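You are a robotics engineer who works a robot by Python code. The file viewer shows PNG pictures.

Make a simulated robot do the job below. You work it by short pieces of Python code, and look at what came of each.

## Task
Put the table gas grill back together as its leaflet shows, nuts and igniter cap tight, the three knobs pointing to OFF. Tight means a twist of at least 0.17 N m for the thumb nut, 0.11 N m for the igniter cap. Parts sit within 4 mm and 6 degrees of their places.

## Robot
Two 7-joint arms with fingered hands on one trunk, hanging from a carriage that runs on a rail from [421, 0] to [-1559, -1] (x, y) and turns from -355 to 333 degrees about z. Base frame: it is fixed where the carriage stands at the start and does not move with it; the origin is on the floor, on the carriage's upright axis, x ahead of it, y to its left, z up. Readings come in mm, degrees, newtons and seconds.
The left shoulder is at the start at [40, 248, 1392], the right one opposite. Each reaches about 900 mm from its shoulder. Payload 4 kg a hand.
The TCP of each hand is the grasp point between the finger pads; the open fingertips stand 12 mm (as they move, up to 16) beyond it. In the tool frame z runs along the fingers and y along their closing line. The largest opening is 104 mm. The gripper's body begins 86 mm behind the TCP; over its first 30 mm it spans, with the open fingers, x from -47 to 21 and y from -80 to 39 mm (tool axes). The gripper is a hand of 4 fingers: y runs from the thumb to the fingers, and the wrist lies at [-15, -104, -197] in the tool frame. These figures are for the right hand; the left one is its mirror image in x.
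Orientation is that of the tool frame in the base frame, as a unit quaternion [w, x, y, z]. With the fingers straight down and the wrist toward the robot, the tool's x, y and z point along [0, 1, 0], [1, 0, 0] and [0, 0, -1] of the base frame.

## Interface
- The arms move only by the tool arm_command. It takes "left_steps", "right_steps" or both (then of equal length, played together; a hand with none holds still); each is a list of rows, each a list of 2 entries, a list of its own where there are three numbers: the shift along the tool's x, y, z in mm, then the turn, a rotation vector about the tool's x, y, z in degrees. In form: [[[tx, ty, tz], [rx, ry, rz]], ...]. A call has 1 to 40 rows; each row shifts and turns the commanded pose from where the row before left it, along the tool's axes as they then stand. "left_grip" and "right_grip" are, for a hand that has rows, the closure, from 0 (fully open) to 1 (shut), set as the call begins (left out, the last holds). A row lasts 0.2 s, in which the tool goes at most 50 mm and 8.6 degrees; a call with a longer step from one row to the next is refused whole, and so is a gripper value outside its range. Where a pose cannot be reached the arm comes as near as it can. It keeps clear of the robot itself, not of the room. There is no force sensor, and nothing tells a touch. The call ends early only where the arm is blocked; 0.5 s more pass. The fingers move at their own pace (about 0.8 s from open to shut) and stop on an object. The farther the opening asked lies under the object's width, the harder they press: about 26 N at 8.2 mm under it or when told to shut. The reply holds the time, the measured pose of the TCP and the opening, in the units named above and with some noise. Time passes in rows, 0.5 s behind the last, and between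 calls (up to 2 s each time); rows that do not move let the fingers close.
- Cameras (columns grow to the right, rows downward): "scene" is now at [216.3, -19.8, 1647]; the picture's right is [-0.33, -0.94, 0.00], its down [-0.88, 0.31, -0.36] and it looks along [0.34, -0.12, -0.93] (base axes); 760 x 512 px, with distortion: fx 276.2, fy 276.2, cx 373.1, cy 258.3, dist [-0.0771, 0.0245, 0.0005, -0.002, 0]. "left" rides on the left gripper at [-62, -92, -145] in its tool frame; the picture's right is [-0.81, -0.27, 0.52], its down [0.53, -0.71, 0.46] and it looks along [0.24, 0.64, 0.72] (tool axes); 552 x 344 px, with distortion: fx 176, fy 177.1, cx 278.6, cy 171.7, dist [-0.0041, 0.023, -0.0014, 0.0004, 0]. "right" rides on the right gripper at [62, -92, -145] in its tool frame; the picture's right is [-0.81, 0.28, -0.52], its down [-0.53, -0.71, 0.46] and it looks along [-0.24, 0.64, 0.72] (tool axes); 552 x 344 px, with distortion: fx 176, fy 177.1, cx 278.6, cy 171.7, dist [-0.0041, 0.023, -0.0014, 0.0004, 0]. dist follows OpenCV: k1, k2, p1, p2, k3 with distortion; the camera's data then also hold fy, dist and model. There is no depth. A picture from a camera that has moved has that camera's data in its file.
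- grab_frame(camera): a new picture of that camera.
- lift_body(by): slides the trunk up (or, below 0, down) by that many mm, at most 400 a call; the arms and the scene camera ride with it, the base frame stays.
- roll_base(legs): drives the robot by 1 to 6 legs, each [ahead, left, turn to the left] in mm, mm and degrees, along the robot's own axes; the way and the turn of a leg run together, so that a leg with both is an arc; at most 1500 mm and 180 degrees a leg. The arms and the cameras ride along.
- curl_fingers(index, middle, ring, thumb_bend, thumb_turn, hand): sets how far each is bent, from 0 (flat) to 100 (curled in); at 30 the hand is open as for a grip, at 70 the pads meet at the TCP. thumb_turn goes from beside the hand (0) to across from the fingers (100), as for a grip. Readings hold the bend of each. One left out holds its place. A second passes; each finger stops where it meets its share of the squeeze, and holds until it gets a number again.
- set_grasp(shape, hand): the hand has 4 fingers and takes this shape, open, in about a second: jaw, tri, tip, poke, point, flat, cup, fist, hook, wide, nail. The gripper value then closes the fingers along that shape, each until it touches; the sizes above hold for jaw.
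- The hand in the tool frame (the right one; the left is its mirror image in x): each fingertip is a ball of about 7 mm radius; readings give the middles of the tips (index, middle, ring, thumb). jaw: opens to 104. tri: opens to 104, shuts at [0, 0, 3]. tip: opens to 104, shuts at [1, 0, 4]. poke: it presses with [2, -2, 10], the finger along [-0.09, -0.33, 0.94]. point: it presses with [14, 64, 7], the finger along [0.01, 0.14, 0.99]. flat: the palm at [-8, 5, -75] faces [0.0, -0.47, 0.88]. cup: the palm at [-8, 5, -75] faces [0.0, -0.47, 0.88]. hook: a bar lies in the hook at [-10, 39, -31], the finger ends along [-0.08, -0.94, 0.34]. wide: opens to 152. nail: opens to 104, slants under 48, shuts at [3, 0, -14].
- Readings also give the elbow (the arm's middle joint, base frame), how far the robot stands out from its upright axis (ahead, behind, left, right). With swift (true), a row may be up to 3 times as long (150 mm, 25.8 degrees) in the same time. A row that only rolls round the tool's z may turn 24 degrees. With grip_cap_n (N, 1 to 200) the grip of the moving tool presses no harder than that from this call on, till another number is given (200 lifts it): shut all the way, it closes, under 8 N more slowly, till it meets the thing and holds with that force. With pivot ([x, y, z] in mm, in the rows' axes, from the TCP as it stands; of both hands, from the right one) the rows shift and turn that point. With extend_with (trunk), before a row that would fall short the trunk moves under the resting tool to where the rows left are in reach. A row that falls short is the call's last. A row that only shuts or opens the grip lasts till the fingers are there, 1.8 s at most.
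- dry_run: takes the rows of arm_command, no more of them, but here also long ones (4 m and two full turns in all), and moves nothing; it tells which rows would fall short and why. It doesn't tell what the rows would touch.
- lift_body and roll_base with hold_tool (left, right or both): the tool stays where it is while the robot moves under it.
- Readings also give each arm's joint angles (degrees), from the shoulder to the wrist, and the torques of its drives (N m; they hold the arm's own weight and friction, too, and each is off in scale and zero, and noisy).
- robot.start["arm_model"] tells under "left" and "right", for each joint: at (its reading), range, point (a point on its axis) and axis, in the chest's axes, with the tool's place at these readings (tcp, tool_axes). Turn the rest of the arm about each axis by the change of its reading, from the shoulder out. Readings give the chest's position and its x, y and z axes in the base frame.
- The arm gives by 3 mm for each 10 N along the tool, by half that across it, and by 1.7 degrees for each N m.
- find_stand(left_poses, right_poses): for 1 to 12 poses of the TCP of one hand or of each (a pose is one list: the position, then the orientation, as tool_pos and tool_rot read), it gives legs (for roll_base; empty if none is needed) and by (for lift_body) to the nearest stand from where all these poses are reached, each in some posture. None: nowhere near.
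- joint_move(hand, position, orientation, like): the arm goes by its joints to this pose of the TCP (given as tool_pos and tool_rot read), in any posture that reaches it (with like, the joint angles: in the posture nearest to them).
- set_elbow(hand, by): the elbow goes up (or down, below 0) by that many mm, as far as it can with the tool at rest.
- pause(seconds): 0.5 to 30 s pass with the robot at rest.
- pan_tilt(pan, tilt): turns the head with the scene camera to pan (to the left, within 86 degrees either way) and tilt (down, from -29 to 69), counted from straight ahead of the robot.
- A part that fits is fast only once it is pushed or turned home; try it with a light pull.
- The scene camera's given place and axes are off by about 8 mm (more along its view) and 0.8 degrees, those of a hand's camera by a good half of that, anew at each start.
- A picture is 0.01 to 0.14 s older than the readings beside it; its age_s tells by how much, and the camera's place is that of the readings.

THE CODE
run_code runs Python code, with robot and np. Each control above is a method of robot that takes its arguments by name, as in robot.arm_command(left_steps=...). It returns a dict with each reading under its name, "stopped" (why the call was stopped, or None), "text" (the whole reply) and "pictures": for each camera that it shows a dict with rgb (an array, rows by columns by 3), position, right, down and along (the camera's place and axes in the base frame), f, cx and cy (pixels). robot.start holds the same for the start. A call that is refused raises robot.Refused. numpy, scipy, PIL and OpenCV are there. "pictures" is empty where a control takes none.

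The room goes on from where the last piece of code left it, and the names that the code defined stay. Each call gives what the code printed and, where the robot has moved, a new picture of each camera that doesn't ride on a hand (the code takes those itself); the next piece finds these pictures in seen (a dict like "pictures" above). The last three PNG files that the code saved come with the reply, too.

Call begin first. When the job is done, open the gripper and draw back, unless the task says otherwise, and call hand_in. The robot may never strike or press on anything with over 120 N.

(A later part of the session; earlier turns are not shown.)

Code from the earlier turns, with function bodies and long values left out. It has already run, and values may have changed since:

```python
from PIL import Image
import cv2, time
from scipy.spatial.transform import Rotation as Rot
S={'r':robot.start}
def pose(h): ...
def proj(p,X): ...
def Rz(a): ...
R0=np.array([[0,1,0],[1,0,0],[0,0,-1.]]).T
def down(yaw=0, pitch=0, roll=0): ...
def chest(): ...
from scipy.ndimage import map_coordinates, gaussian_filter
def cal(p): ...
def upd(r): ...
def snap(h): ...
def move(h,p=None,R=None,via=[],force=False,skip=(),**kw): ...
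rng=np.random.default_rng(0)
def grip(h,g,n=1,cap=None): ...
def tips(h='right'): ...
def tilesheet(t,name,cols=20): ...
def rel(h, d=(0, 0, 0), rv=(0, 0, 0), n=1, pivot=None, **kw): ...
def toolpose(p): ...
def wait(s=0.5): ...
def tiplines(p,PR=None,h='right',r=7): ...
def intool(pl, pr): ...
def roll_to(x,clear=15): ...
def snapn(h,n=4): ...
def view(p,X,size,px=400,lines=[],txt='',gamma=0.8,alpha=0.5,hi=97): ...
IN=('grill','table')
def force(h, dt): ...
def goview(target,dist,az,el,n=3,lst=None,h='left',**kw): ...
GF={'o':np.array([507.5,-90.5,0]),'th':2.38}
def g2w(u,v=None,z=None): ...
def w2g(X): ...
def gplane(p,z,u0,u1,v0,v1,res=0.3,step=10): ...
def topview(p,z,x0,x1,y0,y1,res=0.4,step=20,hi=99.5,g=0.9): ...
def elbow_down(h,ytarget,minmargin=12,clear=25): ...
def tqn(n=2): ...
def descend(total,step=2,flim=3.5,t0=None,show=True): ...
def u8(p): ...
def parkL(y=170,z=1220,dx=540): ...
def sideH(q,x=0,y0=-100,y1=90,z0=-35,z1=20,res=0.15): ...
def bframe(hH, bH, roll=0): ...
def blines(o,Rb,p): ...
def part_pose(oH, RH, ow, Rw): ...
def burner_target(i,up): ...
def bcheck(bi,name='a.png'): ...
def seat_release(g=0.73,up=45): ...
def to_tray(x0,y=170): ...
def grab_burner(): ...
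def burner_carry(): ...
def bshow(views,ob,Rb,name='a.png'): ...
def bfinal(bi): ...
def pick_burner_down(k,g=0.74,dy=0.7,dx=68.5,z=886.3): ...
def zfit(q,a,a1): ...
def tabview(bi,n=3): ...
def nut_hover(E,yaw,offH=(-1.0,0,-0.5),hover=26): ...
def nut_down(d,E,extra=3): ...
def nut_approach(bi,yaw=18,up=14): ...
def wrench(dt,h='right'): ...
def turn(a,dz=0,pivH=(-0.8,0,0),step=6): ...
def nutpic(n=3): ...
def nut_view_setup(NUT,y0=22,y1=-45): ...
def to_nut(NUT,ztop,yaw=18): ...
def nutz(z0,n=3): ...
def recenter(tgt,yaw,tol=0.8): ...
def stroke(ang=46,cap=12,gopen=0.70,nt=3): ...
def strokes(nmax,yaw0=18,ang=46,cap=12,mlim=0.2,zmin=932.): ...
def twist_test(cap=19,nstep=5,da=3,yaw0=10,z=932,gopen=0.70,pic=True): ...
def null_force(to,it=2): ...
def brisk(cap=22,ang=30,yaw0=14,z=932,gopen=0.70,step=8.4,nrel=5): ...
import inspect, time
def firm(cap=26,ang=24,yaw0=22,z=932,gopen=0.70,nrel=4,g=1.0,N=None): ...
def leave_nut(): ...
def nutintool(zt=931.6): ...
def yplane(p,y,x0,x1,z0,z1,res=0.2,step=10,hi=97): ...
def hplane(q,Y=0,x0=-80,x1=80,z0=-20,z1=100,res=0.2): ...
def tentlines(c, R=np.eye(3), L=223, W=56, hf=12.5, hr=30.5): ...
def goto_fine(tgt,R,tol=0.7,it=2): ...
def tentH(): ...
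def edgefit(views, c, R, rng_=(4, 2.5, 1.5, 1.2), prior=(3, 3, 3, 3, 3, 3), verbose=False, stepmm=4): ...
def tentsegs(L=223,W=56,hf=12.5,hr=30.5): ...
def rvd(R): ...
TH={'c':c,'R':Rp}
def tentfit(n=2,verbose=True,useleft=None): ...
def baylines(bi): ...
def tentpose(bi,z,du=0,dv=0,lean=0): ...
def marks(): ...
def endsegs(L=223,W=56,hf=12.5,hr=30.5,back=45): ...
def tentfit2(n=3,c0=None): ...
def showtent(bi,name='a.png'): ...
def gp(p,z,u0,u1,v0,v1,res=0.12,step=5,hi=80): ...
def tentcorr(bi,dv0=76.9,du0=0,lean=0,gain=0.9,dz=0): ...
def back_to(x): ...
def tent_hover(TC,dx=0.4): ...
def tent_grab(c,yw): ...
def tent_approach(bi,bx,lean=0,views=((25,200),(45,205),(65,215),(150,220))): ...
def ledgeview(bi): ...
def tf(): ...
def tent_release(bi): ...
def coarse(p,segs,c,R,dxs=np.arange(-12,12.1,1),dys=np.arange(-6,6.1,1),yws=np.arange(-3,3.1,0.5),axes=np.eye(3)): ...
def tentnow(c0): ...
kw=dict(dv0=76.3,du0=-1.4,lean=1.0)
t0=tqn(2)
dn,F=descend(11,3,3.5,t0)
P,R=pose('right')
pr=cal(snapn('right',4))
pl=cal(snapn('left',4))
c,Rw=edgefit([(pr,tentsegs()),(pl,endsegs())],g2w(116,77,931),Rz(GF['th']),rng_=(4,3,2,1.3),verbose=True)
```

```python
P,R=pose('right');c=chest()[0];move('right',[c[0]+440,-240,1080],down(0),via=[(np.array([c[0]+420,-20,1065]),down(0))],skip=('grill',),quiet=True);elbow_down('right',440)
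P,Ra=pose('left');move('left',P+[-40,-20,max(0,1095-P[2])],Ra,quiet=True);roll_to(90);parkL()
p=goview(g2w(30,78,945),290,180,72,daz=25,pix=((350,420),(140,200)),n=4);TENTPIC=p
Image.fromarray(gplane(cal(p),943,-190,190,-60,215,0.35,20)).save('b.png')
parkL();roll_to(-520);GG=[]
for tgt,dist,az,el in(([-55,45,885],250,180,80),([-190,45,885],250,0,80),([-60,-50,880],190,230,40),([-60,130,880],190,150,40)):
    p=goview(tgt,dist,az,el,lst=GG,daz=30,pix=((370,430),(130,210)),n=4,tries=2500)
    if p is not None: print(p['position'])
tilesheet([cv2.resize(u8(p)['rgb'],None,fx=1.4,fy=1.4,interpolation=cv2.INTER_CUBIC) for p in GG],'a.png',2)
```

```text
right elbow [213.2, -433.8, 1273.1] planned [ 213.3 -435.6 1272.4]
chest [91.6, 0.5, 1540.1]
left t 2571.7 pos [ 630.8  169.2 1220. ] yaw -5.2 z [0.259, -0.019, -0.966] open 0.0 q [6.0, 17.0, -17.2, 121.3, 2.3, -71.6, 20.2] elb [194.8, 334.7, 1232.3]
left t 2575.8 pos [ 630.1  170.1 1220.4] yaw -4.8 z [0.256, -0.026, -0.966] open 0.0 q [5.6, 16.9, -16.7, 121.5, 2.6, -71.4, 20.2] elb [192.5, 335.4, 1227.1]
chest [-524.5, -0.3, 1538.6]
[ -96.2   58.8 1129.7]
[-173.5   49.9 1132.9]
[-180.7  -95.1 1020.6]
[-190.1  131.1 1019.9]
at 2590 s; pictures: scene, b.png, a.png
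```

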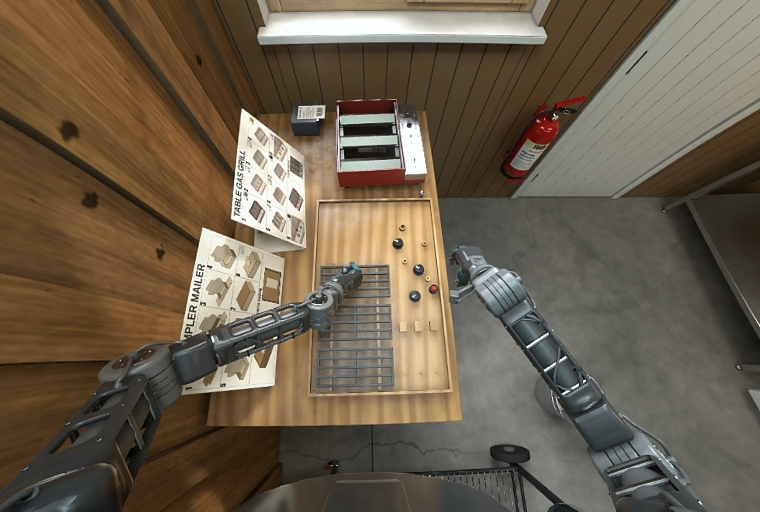

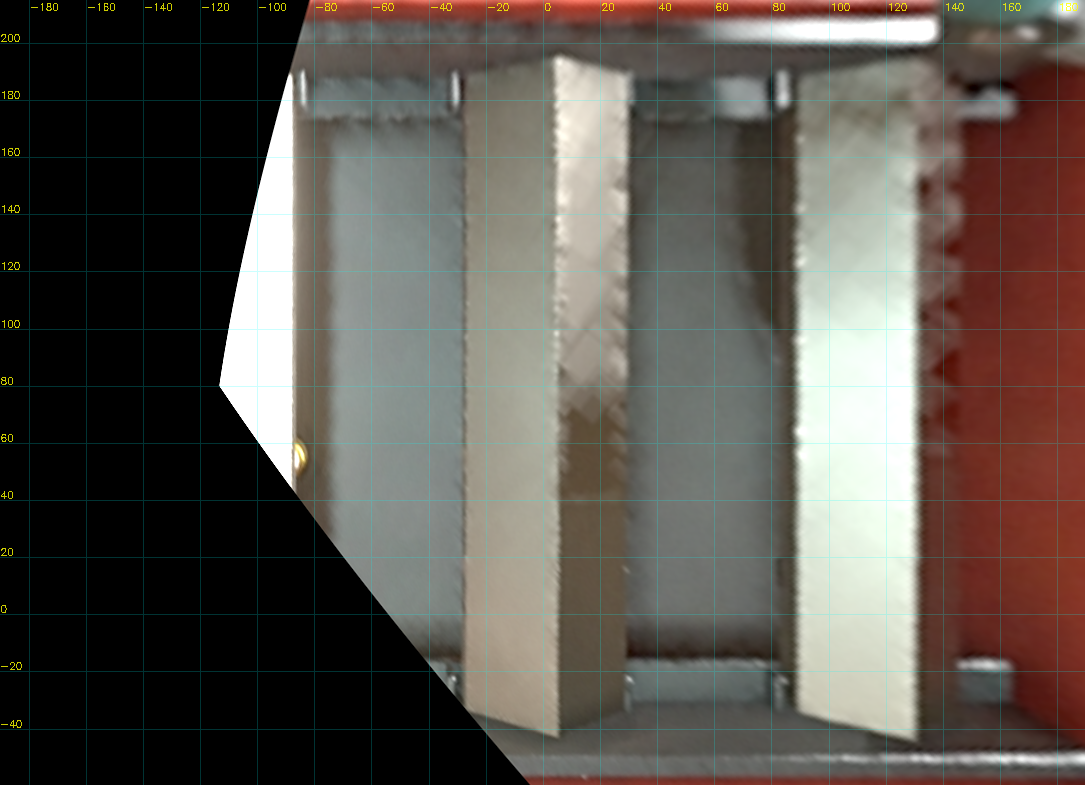

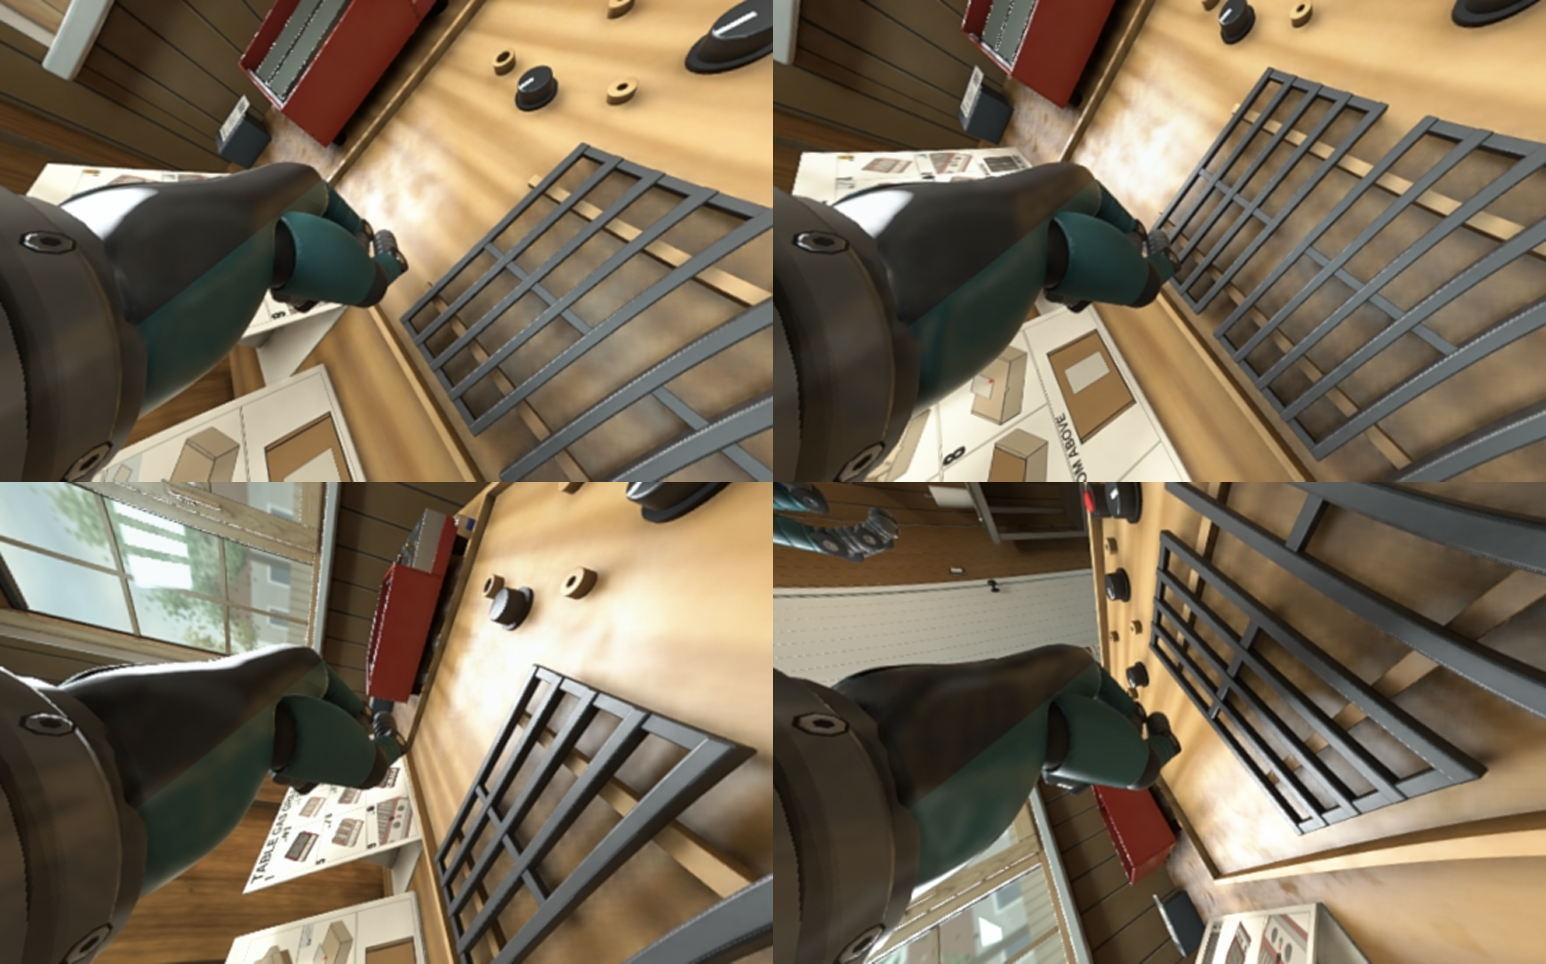

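```python
CG=[cal(p) for p in GG]
Image.fromarray(np.vstack([topview(CG[0],885,-135,15,-90,180,0.25,10,hi=97,g=0.7),topview(CG[1],885,-135,15,-90,180,0.25,10,hi=97,g=0.7)])).save('a.png')
Image.fromarray(np.vstack([topview(CG[2],885,-135,15,-90,180,0.25,10,hi=97,g=0.7),topview(CG[3],885,-135,15,-90,180,0.25,10,hi=97,g=0.7)])).save('b.png')
for p in CG: print(p['position'])
```

```text
[ -94.1   61.8 1122.1]
[-172.    53.8 1125.6]
[-175.4  -89.3 1017.7]
[-182.2  130.5 1017.2]
at 2590 s; pictures: a.png, b.png
```

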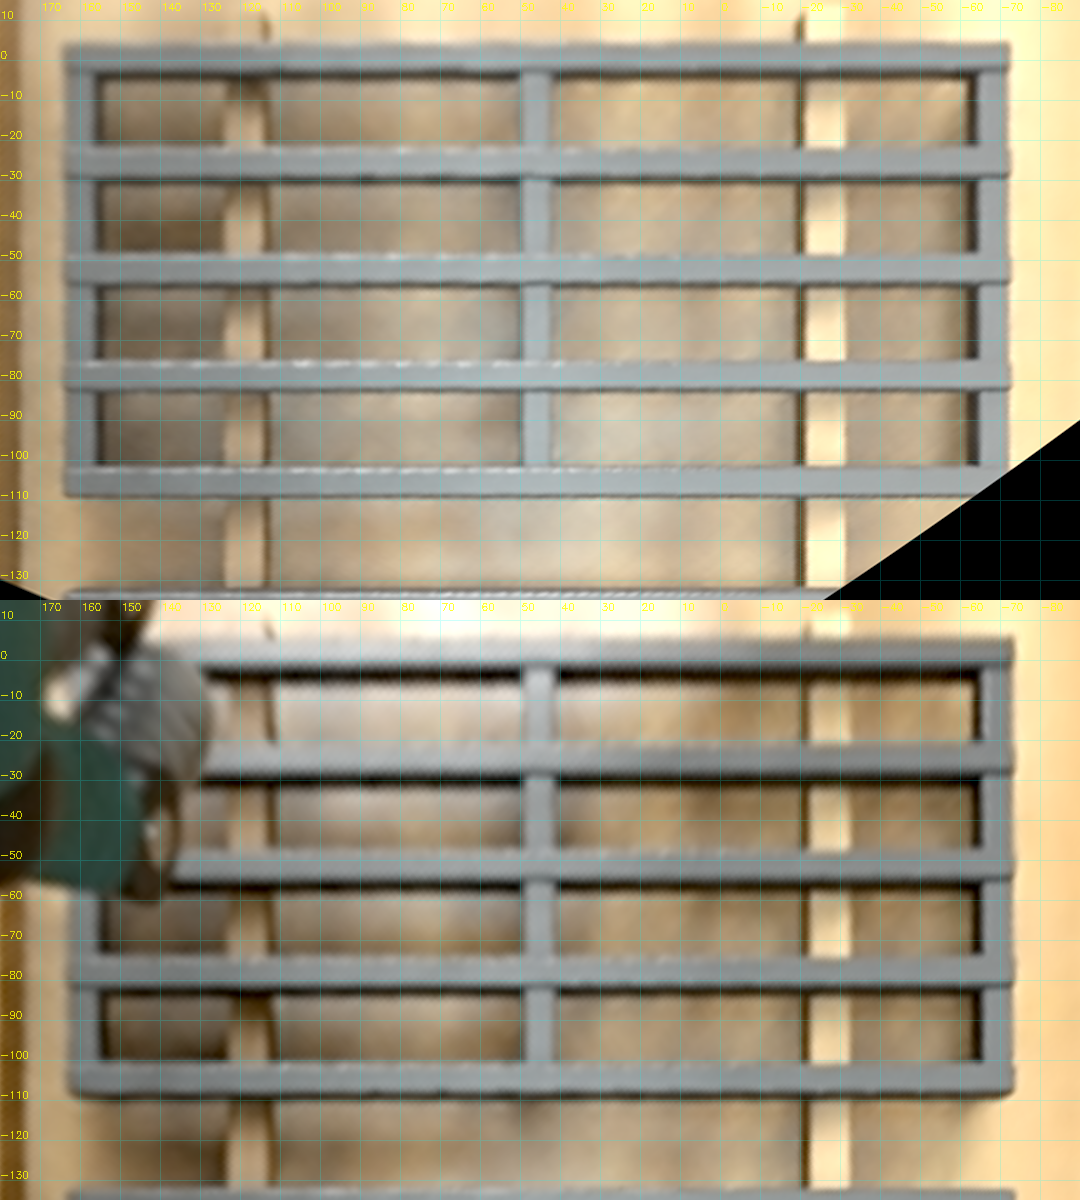

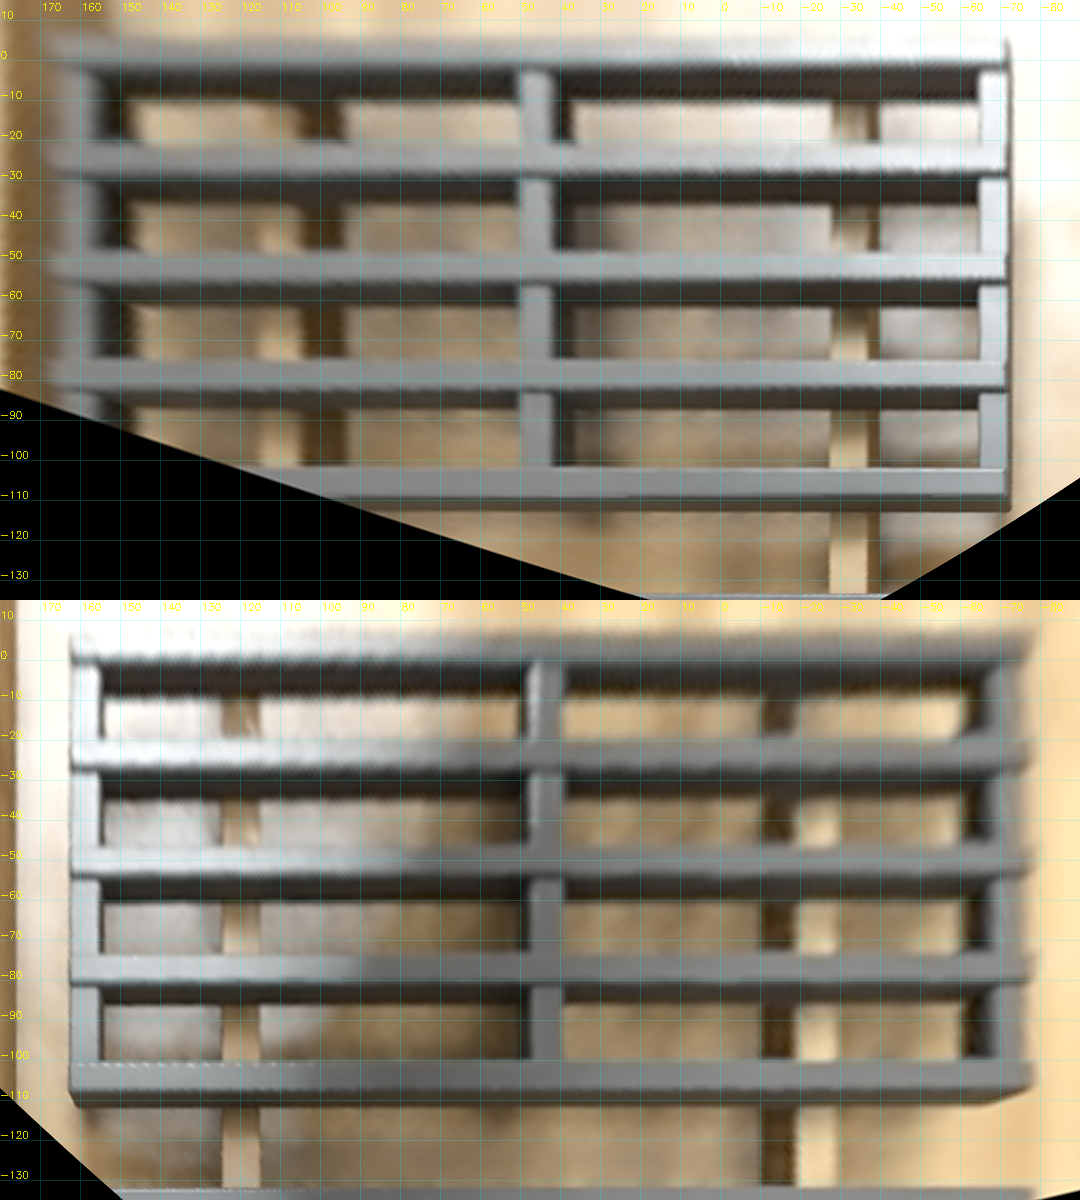

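```python
GL,GP,GB,GT=236.,26.5,7.,6.5
def gratelines(c,R=np.eye(3)):
    e=GL/2;o=[]
    for k in range(-2,3):
        a=k*GP;o.append(np.array([[a-GB/2,t,0] for t in np.linspace(-e,e,10)]+[[a+GB/2,t,0] for t in np.linspace(e,-e,10)]+[[a-GB/2,-e,0]]))
    w=2*GP+GB/2
    for b in(-e,-3.5,3.5,e): o.append(np.array([[-w,b,0],[w,b,0]]))
    return [np.array(c)+x@R.T for x in o]
def gratesegs(rngs=((-108,-8),(8,108)),ends=(-1,1),cross=True,ks=range(-2,3)):
    e=GL/2;s=[];w=2*GP+GB/2
    for k in ks:
        for d in(-GB/2,GB/2):
            for b0,b1 in rngs: s.append(([k*GP+d,b0,0],[k*GP+d,b1,0]))
    for sg in ends: s.append(([-w+1,sg*e,0],[w-1,sg*e,0]))
    for k in range(-2,2):
        for b in([sg*(e-7) for sg in ends]+([-3.5,3.5] if cross else [])): s.append(([k*GP+7,b,-0.7],[k*GP+GP-7,b,-0.7]))
    return s
c,Rw=edgefit([(p,gratesegs()) for p in CG],np.array([-52,45.5,886]),np.eye(3),rng_=(2.5,1.5,1.2),verbose=True);print(c,rvd(Rw))
for p in CG[:2]: print(*[x if i==0 else rvd(x) for i,x in enumerate(edgefit([(p,gratesegs())],c,Rw,rng_=(1.5,1.2)))])
GC1=c.copy()
parkL();roll_to(-460);upd(robot.set_grasp(shape='tip',hand='right'));grip('right',0.36,cap=6);tips()
move('right',[c[0],c[1],960],down(19),via=[(np.array([c[0],-100,1030.]),down(10))],skip=('table',),quiet=True);move('right',[c[0],c[1],912],down(19),skip=('table',),step=15);wait()
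pr=cal(snapn('right',3));Image.fromarray(view(pr,c+[0,10,0],(320,240),1000,gratelines(c,Rw)+tiplines(pr,toolpose(pr)))).save('a.png')
```

```text
n [644, 623, 568, 589] med res 0.23
[-51.8  45.4 886. ] [ 0.  -0.1 -0. ]
[-51.7  46.  885.2] [-0.   0.2  0. ]
[-51.2  45.4 885.6] [-0.1 -0.1 -0.1]
left elbow [-478.7, 317.1, 1220.4] planned [-489.1  301.1 1216.6]
left t 2594.4 pos [ -28.1   75.5 1091.2] yaw -81.3 z [0.786, 0.271, -0.556] open 0.0 q [-4.0, 16.4, -32.3, 110.3, 0.8, -45.6, -67.3] elb [-477.3, 322.2, 1222.9]
left t 2597.8 pos [  14.5  170.4 1220.7] yaw -4.8 z [0.256, -0.023, -0.966] open 0.0 q [4.9, 15.7, -15.7, 121.9, 2.2, -71.7, 18.8] elb [-427.1, 329.4, 1224.7]
chest [-459.3, 0.3, 1540.0]
tip open 59.6 bend [48.0, 94.0, 96.0, 45.0, 100.0] tips [[0.4, 34.5, 3.8], [-9.1, -3.9, -49.0], [-25.3, -6.4, -56.8], [-0.2, -38.2, 3.0]]
right t 2606.1 pos [-53.4  47.1 913.6] yaw 19.0 z [-0.0, 0.003, -1.0] open 66.7 q [6.2, 5.3, -52.3, 77.5, -16.4, -46.9, 42.9] elb [-369.4, -256.0, 1219.6]
at 2607 s; pictures: scene, a.png
```

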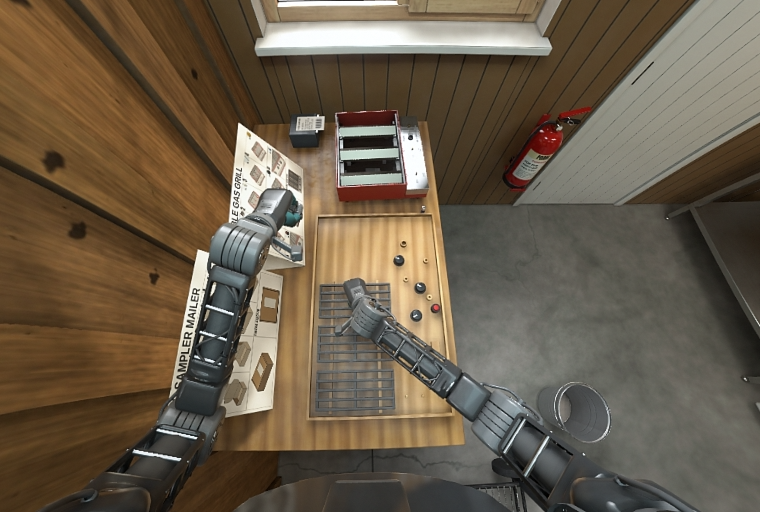

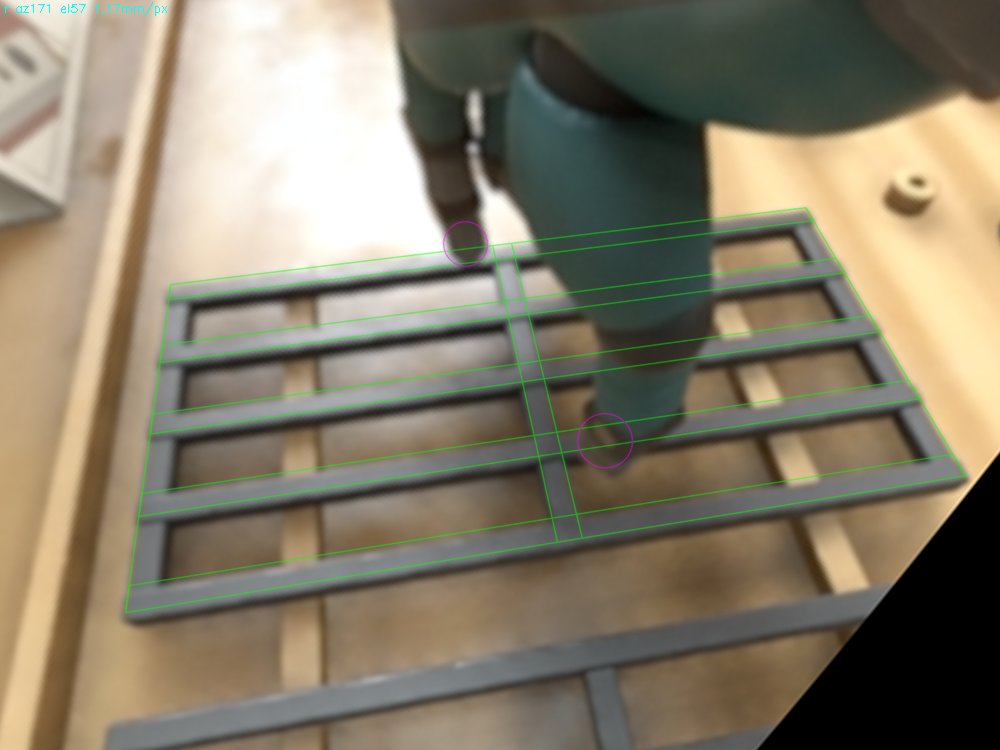

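```python
def gsegsR():
    s=gratesegs(((-108,-8),(8,108)),ks=[-2])
    for k,b0,b1 in((-1,-52,8),(0,-64,8),(1,-74,8),(2,-84,26)): s+=gratesegs(((-108,b0),(b1,108)),ends=(),cross=False,ks=[k])
    s+=[([k*GP-GB/2,8 if k<2 else 26,-GT],[k*GP-GB/2,108,-GT]) for k in range(-2,3)]+[([-2*GP-GB/2,-108,-GT],[-2*GP-GB/2,-8,-GT])]
    return s
def gratenow(c0,R0_=np.eye(3),name='a.png',n=3):
    wait();pr=cal(snapn('right',n));P,Rm=toolpose(pr);c,Rw=edgefit([(pr,gsegsR())],c0,R0_,rng_=(2.5,1.5,1.2),prior=(2,2,1,0.5,0.5,1))
    tp=np.array([Rw.T@(P+Rm@np.array(t)-c) for t in np.array(S['r']['right_fingertips'])[[0,3]]]);print('grate',c,rvd(Rw),'tips in grate',tp.round(1).tolist())
    if name: Image.fromarray(view(pr,c+[0,0,0],(170,130),800,gratelines(c,Rw)+tiplines(pr,(P,Rm)))).save(name)
    return c,Rw,tp
tips();c,Rw,tp=gratenow(GC1)
d=-Rw@np.r_[tp.mean(0)[:2],0];rel('right',d+[0,0,-12],n=2);c,Rw,tp=gratenow(c)
```

```text
tip open 66.7 bend [44.0, 93.0, 95.0, 43.0, 100.0] tips [[0.4, 40.0, 4.4], [-9.0, -2.9, -46.1], [-24.7, -6.9, -56.3], [0.5, -40.7, 3.1]]
grate [-53.4  45.6 886. ] [ 0.2 -0.1  0.2] tips in grate [[38.1, 15.0, 22.9], [-38.4, -10.8, 24.4]]
grate [-53.   44.9 886.7] [ 0.3 -0.2  0.3] tips in grate [[39.1, 13.0, 11.5], [-37.4, -12.8, 13.1]]
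at 2608 s; pictures: scene, a.png
```

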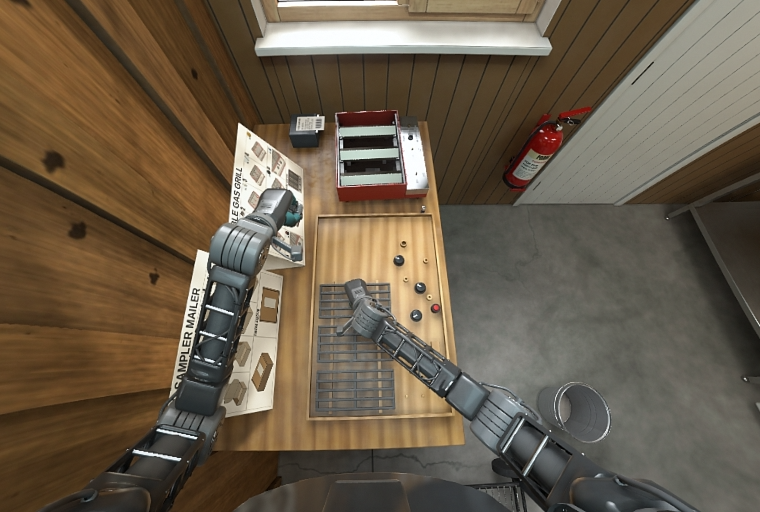

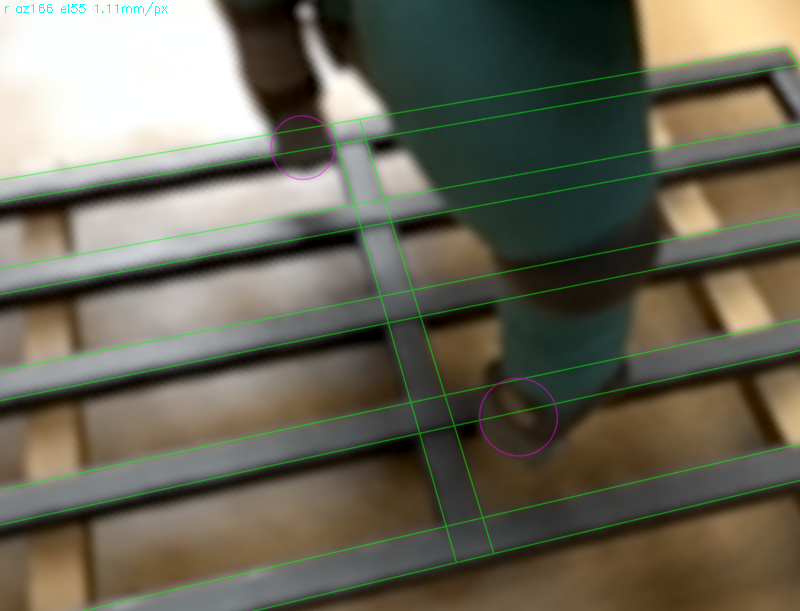

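```python
rel('right',[-0.7,0,-2]);t0=tqn(3);dn,F=descend(14,2,4,t0);c,Rw,tp=gratenow(c);tips()
```

```text
2:z896.9 F[-1.  -0.5  1. ] | 4:z894.9 F[-0.9 -0.4  0.7] | 6:z893.1 F[-1.8 -0.8  1.8] | 8:z892.0 F[-0.1  0.2  0.1] | 10:z889.4 F[-1.3 -0.4  1.1] | 12:z888.1 F[-0.7 -0.6  0.8] | 14:z886.3 F[-1.3 -1.1  1.5]
grate [-52.9  44.7 886.1] [ 0.3 -0.2  0.3] tips in grate [[38.0, 11.9, -4.6], [-38.4, -13.9, -3.0]]
tip open 66.7 bend [44.0, 93.0, 95.0, 43.0, 100.0] tips [[0.4, 40.0, 4.4], [-9.0, -2.9, -46.1], [-24.7, -6.9, -56.3], [0.5, -40.7, 3.1]]
at 2614 s; pictures: scene, a.png
```

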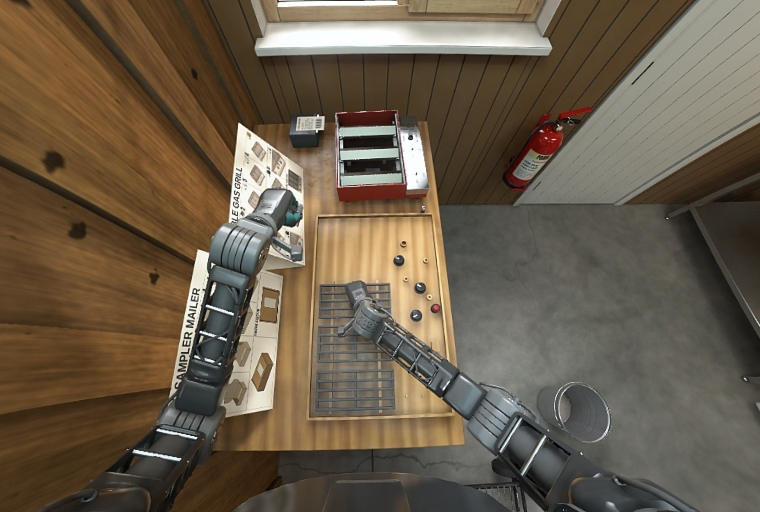

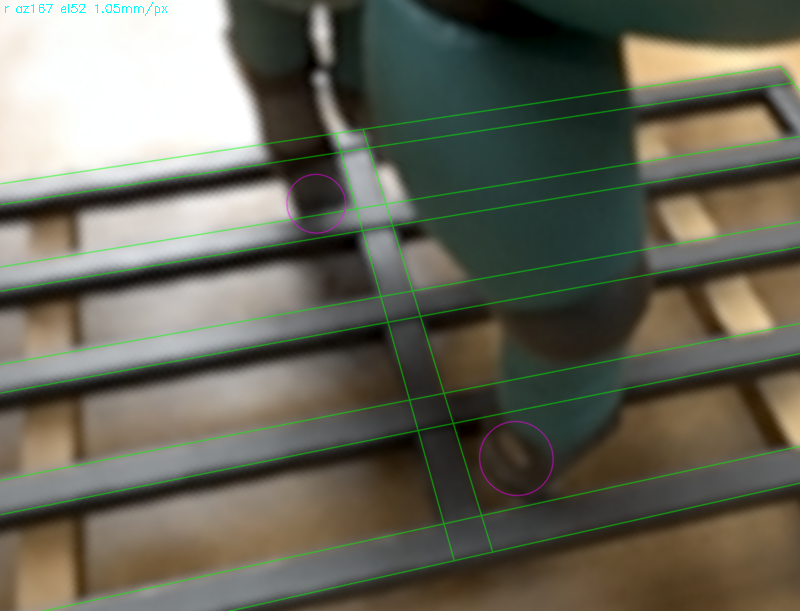

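```python
GH={}
def gratefit(n=2,verbose=True,rng_=(3,2,1.5,1.2)):
    wait();pr=cal(snapn('right',n));q=intool(pr,pr);c,Rp=edgefit([(q,gsegsR())],GH['c'],GH['R'],rng_=rng_,prior=(2,2,1,2,2,2));GH['c'],GH['R'],GH['pr']=c,Rp,pr
    P,Rm=toolpose(pr);A=Rm@R0.T;GH['cw'],GH['Rw']=P+A@c,A@Rp
    if verbose: print('grate in H',c,rvd(Rz(19)@Rp),'| world',GH['cw'],rvd(GH['Rw']),'| grill',w2g(GH['cw']),rvd(Rz(-GF['th'])@GH['Rw']),'open',S['r']['right_opening'])
    return pr
def showgrate(name='a.png',extra=[]):
    Image.fromarray(view(GH['pr'],GH['cw']+[0,10,0],(320,240),900,gratelines(GH['cw'],GH['Rw'])+extra)).save(name)
def grate_close(c,Rw):
    P,Rm=toolpose(cal(snap('right')));GH['c']=R0@Rm.T@(c-P);GH['R']=R0@Rm.T@Rw;gratefit()
    grip('right',1,cap=6);grip('right',1,cap=18);tips();gratefit();t0=tqn(3)
    rel('right',[0,0,5]);gratefit();rel('right',[0,0,5]);gratefit();print('F',force('right',tqn(2)-t0));wait(4);gratefit();tips();showgrate()
rel('right',[0,1.0,-1.0]);grate_close(c,Rw)
```

```text
grate in H [-0.3  0.2  1. ] [ 0.2 -0.2  0.4] | world [-52.2  44.9 887. ] [ 0.4 -0.2  0.3] | grill [-553.6  158.5  887. ] [ 0.4 -0.2 -2. ] open 66.7
tip open 58.5 bend [48.0, 100.0, 100.0, 47.0, 100.0] tips [[0.2, 35.0, 4.3], [-8.9, -2.0, -58.1], [-24.7, -5.1, -65.3], [0.5, -38.2, 2.7]]
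grate in H [-0.5  0.3  1.1] [ 0.1 -0.2  0.5] | world [-52.2  45.  886.9] [ 0.3 -0.3  0.3] | grill [-553.6  158.6  886.9] [ 0.3 -0.3 -2.1] open 58.5
grate in H [-0.2  0.5 -0.8] [-1.  -0.3  0.5] | world [-53.5  44.6 886. ] [-0.8 -0.3  0.4] | grill [-554.9  158.3  886. ] [-0.8 -0.3 -2. ] open 57.4
grate in H [ 0.3 -0.8 -3.7] [-0.9 -1.2  2.2] | world [-52.2  43.8 890.2] [-0.8 -1.3  2.1] | grill [-553.7  157.4  890.2] [-0.8 -1.2 -0.3] open 57.2
F [-2.4 -1.6 -3.3]
grate in H [ 0.5  0.7 -2. ] [-1.3 -2.   0.3] | world [-52.5  45.3 891.9] [-1.2 -2.1  0.2] | grill [-553.8  158.9  891.9] [-1.2 -2.1 -2.2] open 56.6
tip open 56.6 bend [48.0, 100.0, 100.0, 47.0, 99.0] tips [[-1.4, 34.5, 4.0], [-8.1, -2.1, -58.7], [-24.0, -4.3, -66.3], [2.2, -37.6, 3.5]]
at 2626 s; pictures: scene, a.png
```

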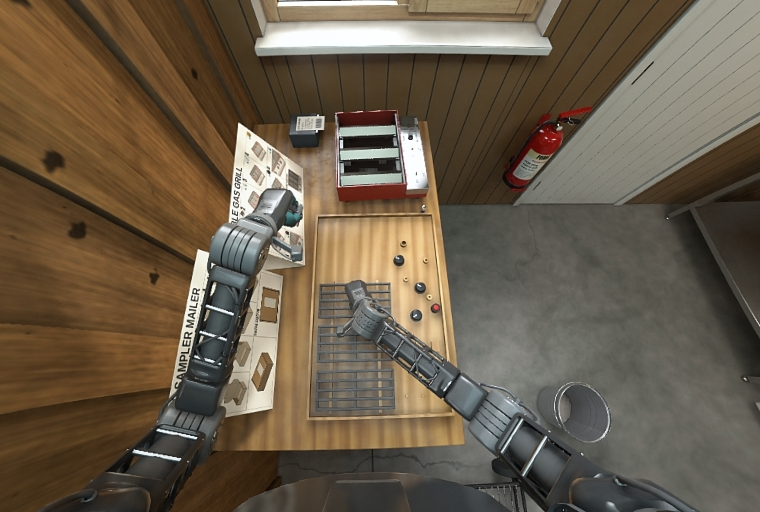

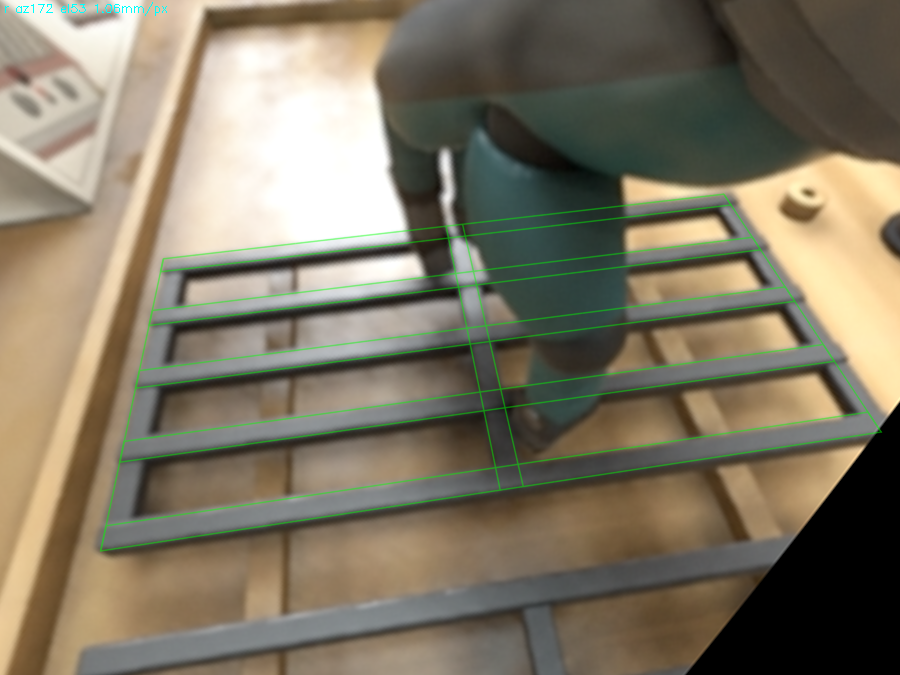

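```python
rel('right',[0,0,-7],n=2);gratefit();grip('right',0.395,n=3);wait();tips();gratefit()
t0=tqn(2);dn,F=descend(max(0,4.3-GH['c'][2]),1.2,4.5,t0);gratefit();c,Rw,tp=gratenow(GH['cw'],GH['Rw'])
```

```text
grate in H [-0.8  0.3  0.3] [-1.  -0.6  0.8] | world [-54.5  44.3 888.3] [-0.8 -0.6  0.6] | grill [-555.9  158.1  888.3] [-0.9 -0.6 -1.8] open 56.6
tip open 61.8 bend [47.0, 97.0, 99.0, 45.0, 100.0] tips [[-0.2, 36.5, 3.8], [-9.3, -4.4, -54.1], [-24.8, -6.6, -60.9], [0.7, -40.1, 3.2]]
grate in H [-1.5 -0.3 -1.5] [ 0.  -0.2  2.9] | world [-53.4  44.6 885.9] [ 0.2 -0.2  2.8] | grill [-554.9  158.3  885.9] [ 0.2 -0.2  0.4] open 62.6
1:z887.4 F[ 0.1 -0.2  1. ] | 2:z885.4 F[-0.9 -0.9  2.3] | 4:z883.2 F[-1.1 -1.2  2.2] | 5:z882.3 F[-0.3 -0.8  0.8] | 6:z882.2 F[-0.8 -1.5  2.4]
grate in H [-1.4 -1.4  0.4] [2.4 2.  3.7] | world [-52.9  43.4 882.8] [2.6 1.9 3.6] | grill [-554.4  157.   882.8] [2.6 1.9 1.2] open 63.2
grate [-52.7  43.1 883. ] [3.  0.8 3.8] tips in grate [[36.1, 11.2, -4.6], [-39.1, -7.9, -4.0]]
at 2634 s; pictures: scene, a.png
```

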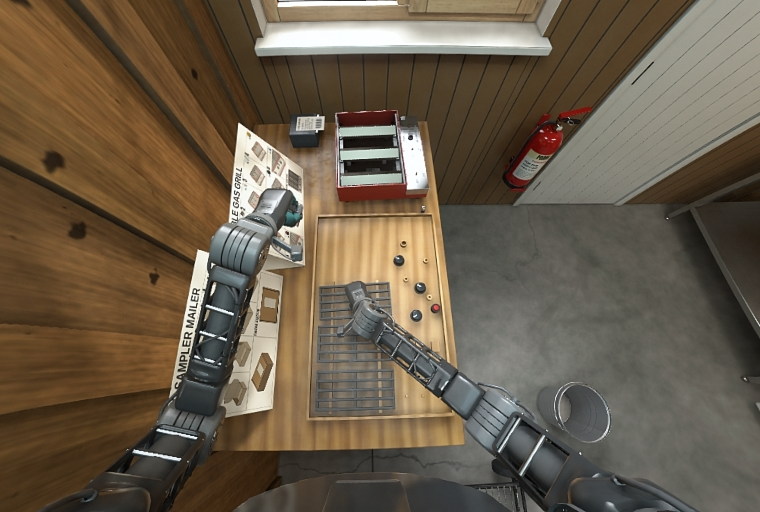

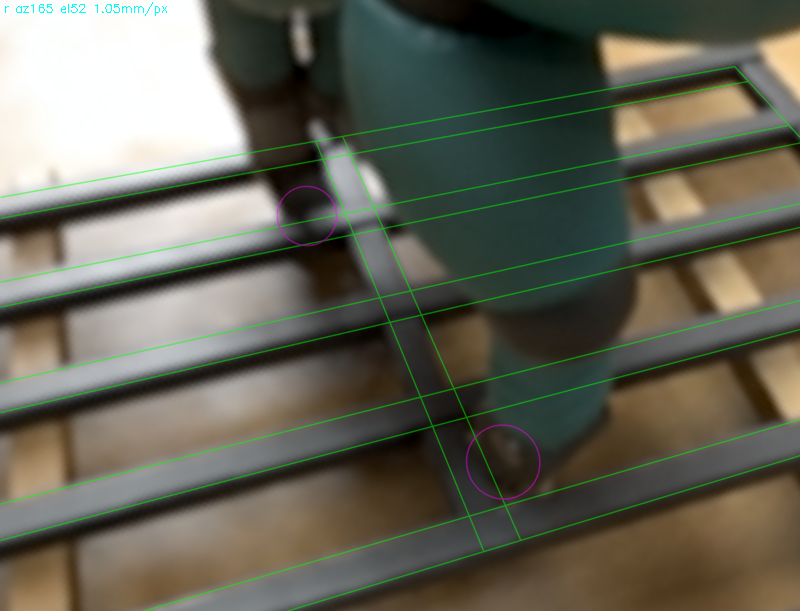

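```python
def escore(views,c,R):
    tot=[]
    for p,segs in views:
        if '_g' not in p:
            g=gaussian_filter(np.sqrt(np.clip(p['rgb'].astype(float),0,None))*16,(0.6,0.6,0));p['_g']=(np.gradient(g,axis=1),np.gradient(g,axis=0))
        gx,gy=p['_g'];L=[];D=[]
        for A,B in segs:
            A=np.array(A,float);B=np.array(B,float);ln=np.linalg.norm(B-A);n=max(3,int(ln/(6 if ln>40 else 2)))
            for t in (np.arange(n)+0.5)/n: L.append(A+(B-A)*t);D.append((B-A)/ln)
        X=c+np.array(L)@R.T;uv=proj(p,X);tg=proj(p,X+np.array(D)@R.T*0.5)-uv;tg/=np.linalg.norm(tg,axis=1,keepdims=True);v=0
        for ch in range(3): v=v+(map_coordinates(gx[...,ch],[uv[:,1],uv[:,0]],order=1)*-tg[:,1]+map_coordinates(gy[...,ch],[uv[:,1],uv[:,0]],order=1)*tg[:,0])**2
        tot.append(v**0.25)
    return np.concatenate(tot).mean()
def multifit(views,c,R,n=10,sp=(1.5,1.5,2),sa=(1.2,1.2,1.2),prior=(2,2,2,2,2,2),rng_=(2,1.5,1.0)):
    best=None
    for i in range(n):
        f=0 if i==0 else 1;c1=c+rng.normal(size=3)*sp*f;R1=Rot.from_rotvec(np.radians(rng.normal(size=3)*sa*f)).as_matrix()@R
        c2,R2=edgefit(views,c1,R1,rng_=rng_,prior=prior,stepmm=7);s=escore(views,c2,R2)
        if best is None or s>best[0]: best=(s,c2,R2)
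    return best
def gratenow(c0,R0_=np.eye(3),name='a.png',n=3):
    wait();pr=cal(snapn('right',n));P,Rm=toolpose(pr)
    s,c,Rw=multifit([(pr,gsegsR())],np.r_[c0[:2],886.2],Rz(rvd(R0_)[2]),n=8,sp=(1.5,1.5,0.5),sa=(0,0,1.2),prior=(2,2,0.5,0.2,0.2,2))
    tp=np.array([Rw.T@(P+Rm@np.array(t)-c) for t in np.array(S['r']['right_fingertips'])[[0,3]]]);print('grate %.2f'%s,c,rvd(Rw),'tips in grate',tp.round(1).tolist())
    if name: Image.fromarray(view(pr,c+[0,0,0],(170,130),800,gratelines(c,Rw)+tiplines(pr,(P,Rm)))).save(name)
    return c,Rw,tp
def gratefit(n=2,verbose=True,m=8):
    wait();pr=cal(snapn('right',n));q=intool(pr,pr);s,c,Rp=multifit([(q,gsegsR())],GH['c'],GH['R'],n=m);GH['c'],GH['R'],GH['pr']=c,Rp,pr
    P,Rm=toolpose(pr);A=Rm@R0.T;GH['cw'],GH['Rw']=P+A@c,A@Rp
    if verbose: print('grate %.2f in H'%s,c,rvd(Rz(19)@Rp),'| world',GH['cw'],'| grill',w2g(GH['cw']),rvd(Rz(-GF['th'])@GH['Rw']),'open',S['r']['right_opening'])
    return pr
t=time.time();c,Rw,tp=gratenow(np.array([-53.4,44.6,886]),Rz(2.8));print(time.time()-t)
```

```text
grate 5.45 [-53.4  44.4 885.8] [ 0.2 -0.2  2.8] tips in grate [[36.5, 10.7, -7.4], [-38.4, -9.7, -6.6]]
3.6857593059539795
at 2634 s; pictures: scene, a.png
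```

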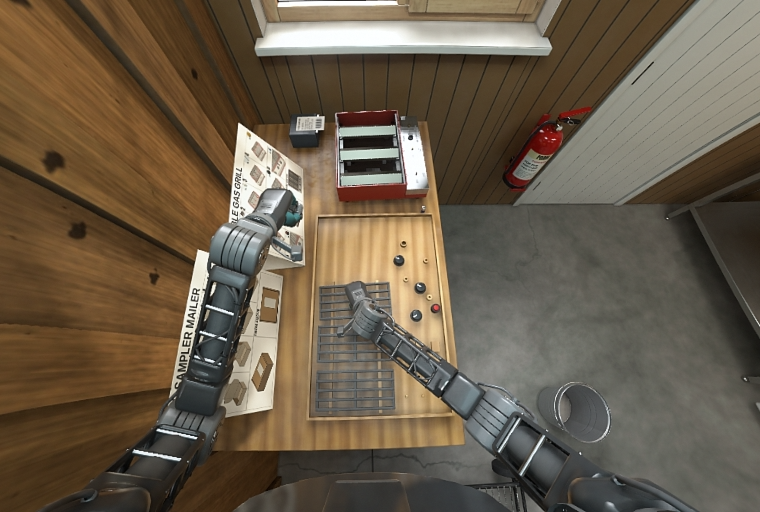

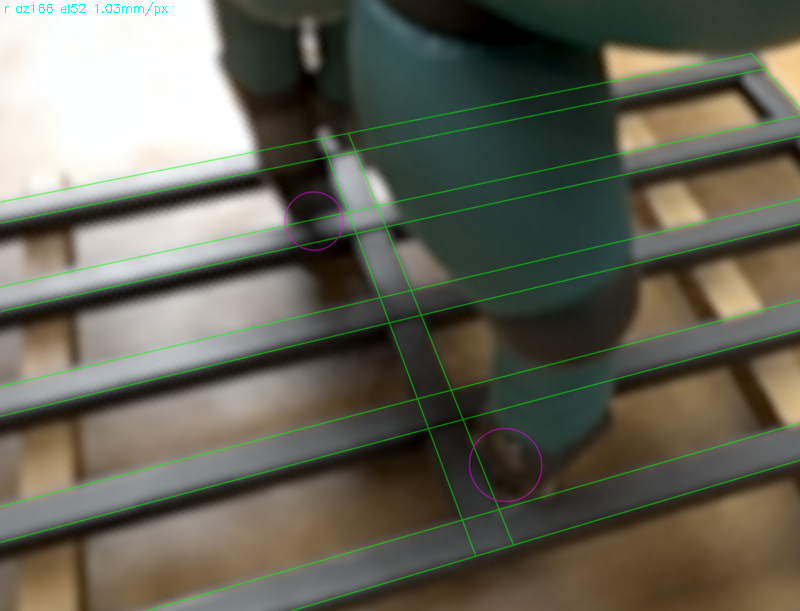

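```python
def grate_close(c,Rw,cap=22):
    P,Rm=toolpose(cal(snap('right')));GH['c']=R0@Rm.T@(c-P);GH['R']=R0@Rm.T@Rw
    grip('right',1,cap=8);grip('right',1,cap=cap);tips();gratefit()
    rel('right',[0,0,11],n=3);gratefit();wait(4);gratefit();tips();showgrate()
grate_close(c,Rw)
```

```text
tip open 53.1 bend [49.0, 100.0, 100.0, 52.0, 100.0] tips [[-0.8, 33.9, 3.6], [-8.5, -1.8, -59.2], [-23.9, -4.9, -64.6], [0.3, -38.5, 2.7]]
grate 5.51 in H [-1.2 -0.8  4. ] [ 0.  -0.3  2.7] | world [-53.7  43.9 885.6] | grill [-555.1  157.6  885.6] [ 0.3 -0.3  0.4] open 53.1
grate 5.39 in H [-1.4 -1.2  3.6] [-0.8 -0.6  2.8] | world [-53.4  41.8 894.5] | grill [-554.9  155.5  894.5] [-0.6 -0.7  0.2] open 52.2
grate 5.30 in H [-1.4 -0.9  3.3] [-1.6 -0.8  3.6] | world [-53.4  42.2 894.2] | grill [-554.9  155.9  894.2] [-1.4 -0.9  1.1] open 52.7
tip open 52.7 bend [49.0, 100.0, 100.0, 51.0, 100.0] tips [[-1.5, 34.2, 3.6], [-8.5, -1.8, -59.2], [-23.9, -4.9, -64.6], [-0.7, -37.7, 3.1]]
at 2643 s; pictures: scene, a.png
```

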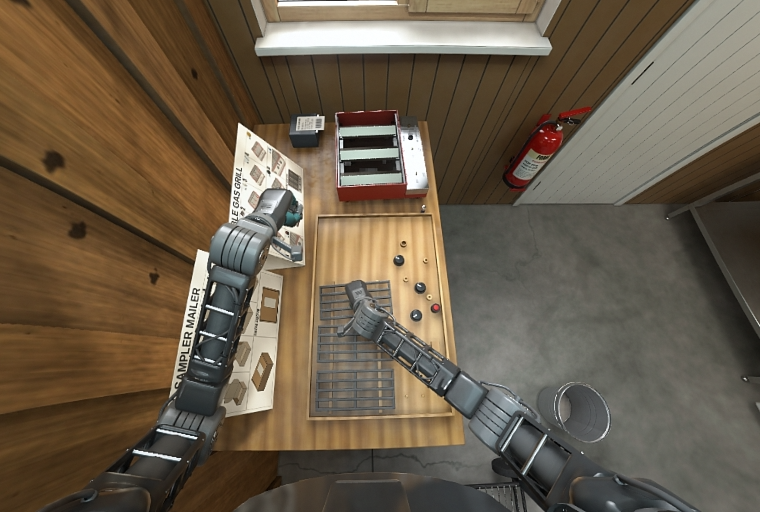

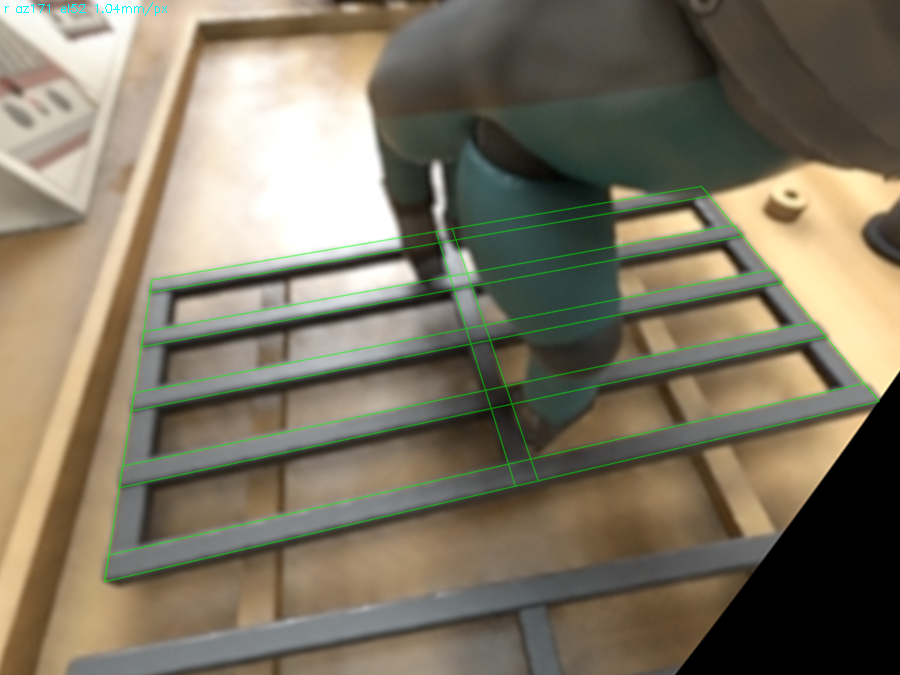

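```python
rel('right',[0,0,15],n=3);gratefit();wait(6);gratefit();rel('right',[12,0,0],n=2);rel('right',[-12,0,0],n=2);gratefit();tips()
```

```text
grate 5.77 in H [-1.1 -0.4  3.1] [-1.9 -0.9  3.4] | world [-54.1  42.9 911.1] | grill [-555.6  156.6  911.1] [-1.7 -0.9  0.9] open 52.7
grate 5.46 in H [-1.6  0.   4.5] [-2.2 -0.3  4.9] | world [-54.8  43.2 912.5] | grill [-556.2  156.9  912.5] [-2.  -0.3  2.4] open 52.2
grate 5.74 in H [-1.1 -0.5  3. ] [-1.9 -0.9  3.6] | world [-53.3  43.6 910.3] | grill [-554.8  157.3  910.3] [-1.8 -0.9  1.1] open 52.2
tip open 52.2 bend [49.0, 100.0, 100.0, 51.0, 100.0] tips [[-1.5, 34.2, 3.6], [-8.5, -1.8, -59.2], [-23.9, -4.9, -64.6], [-1.1, -37.9, 3.5]]
at 2654 s; pictures: scene
```

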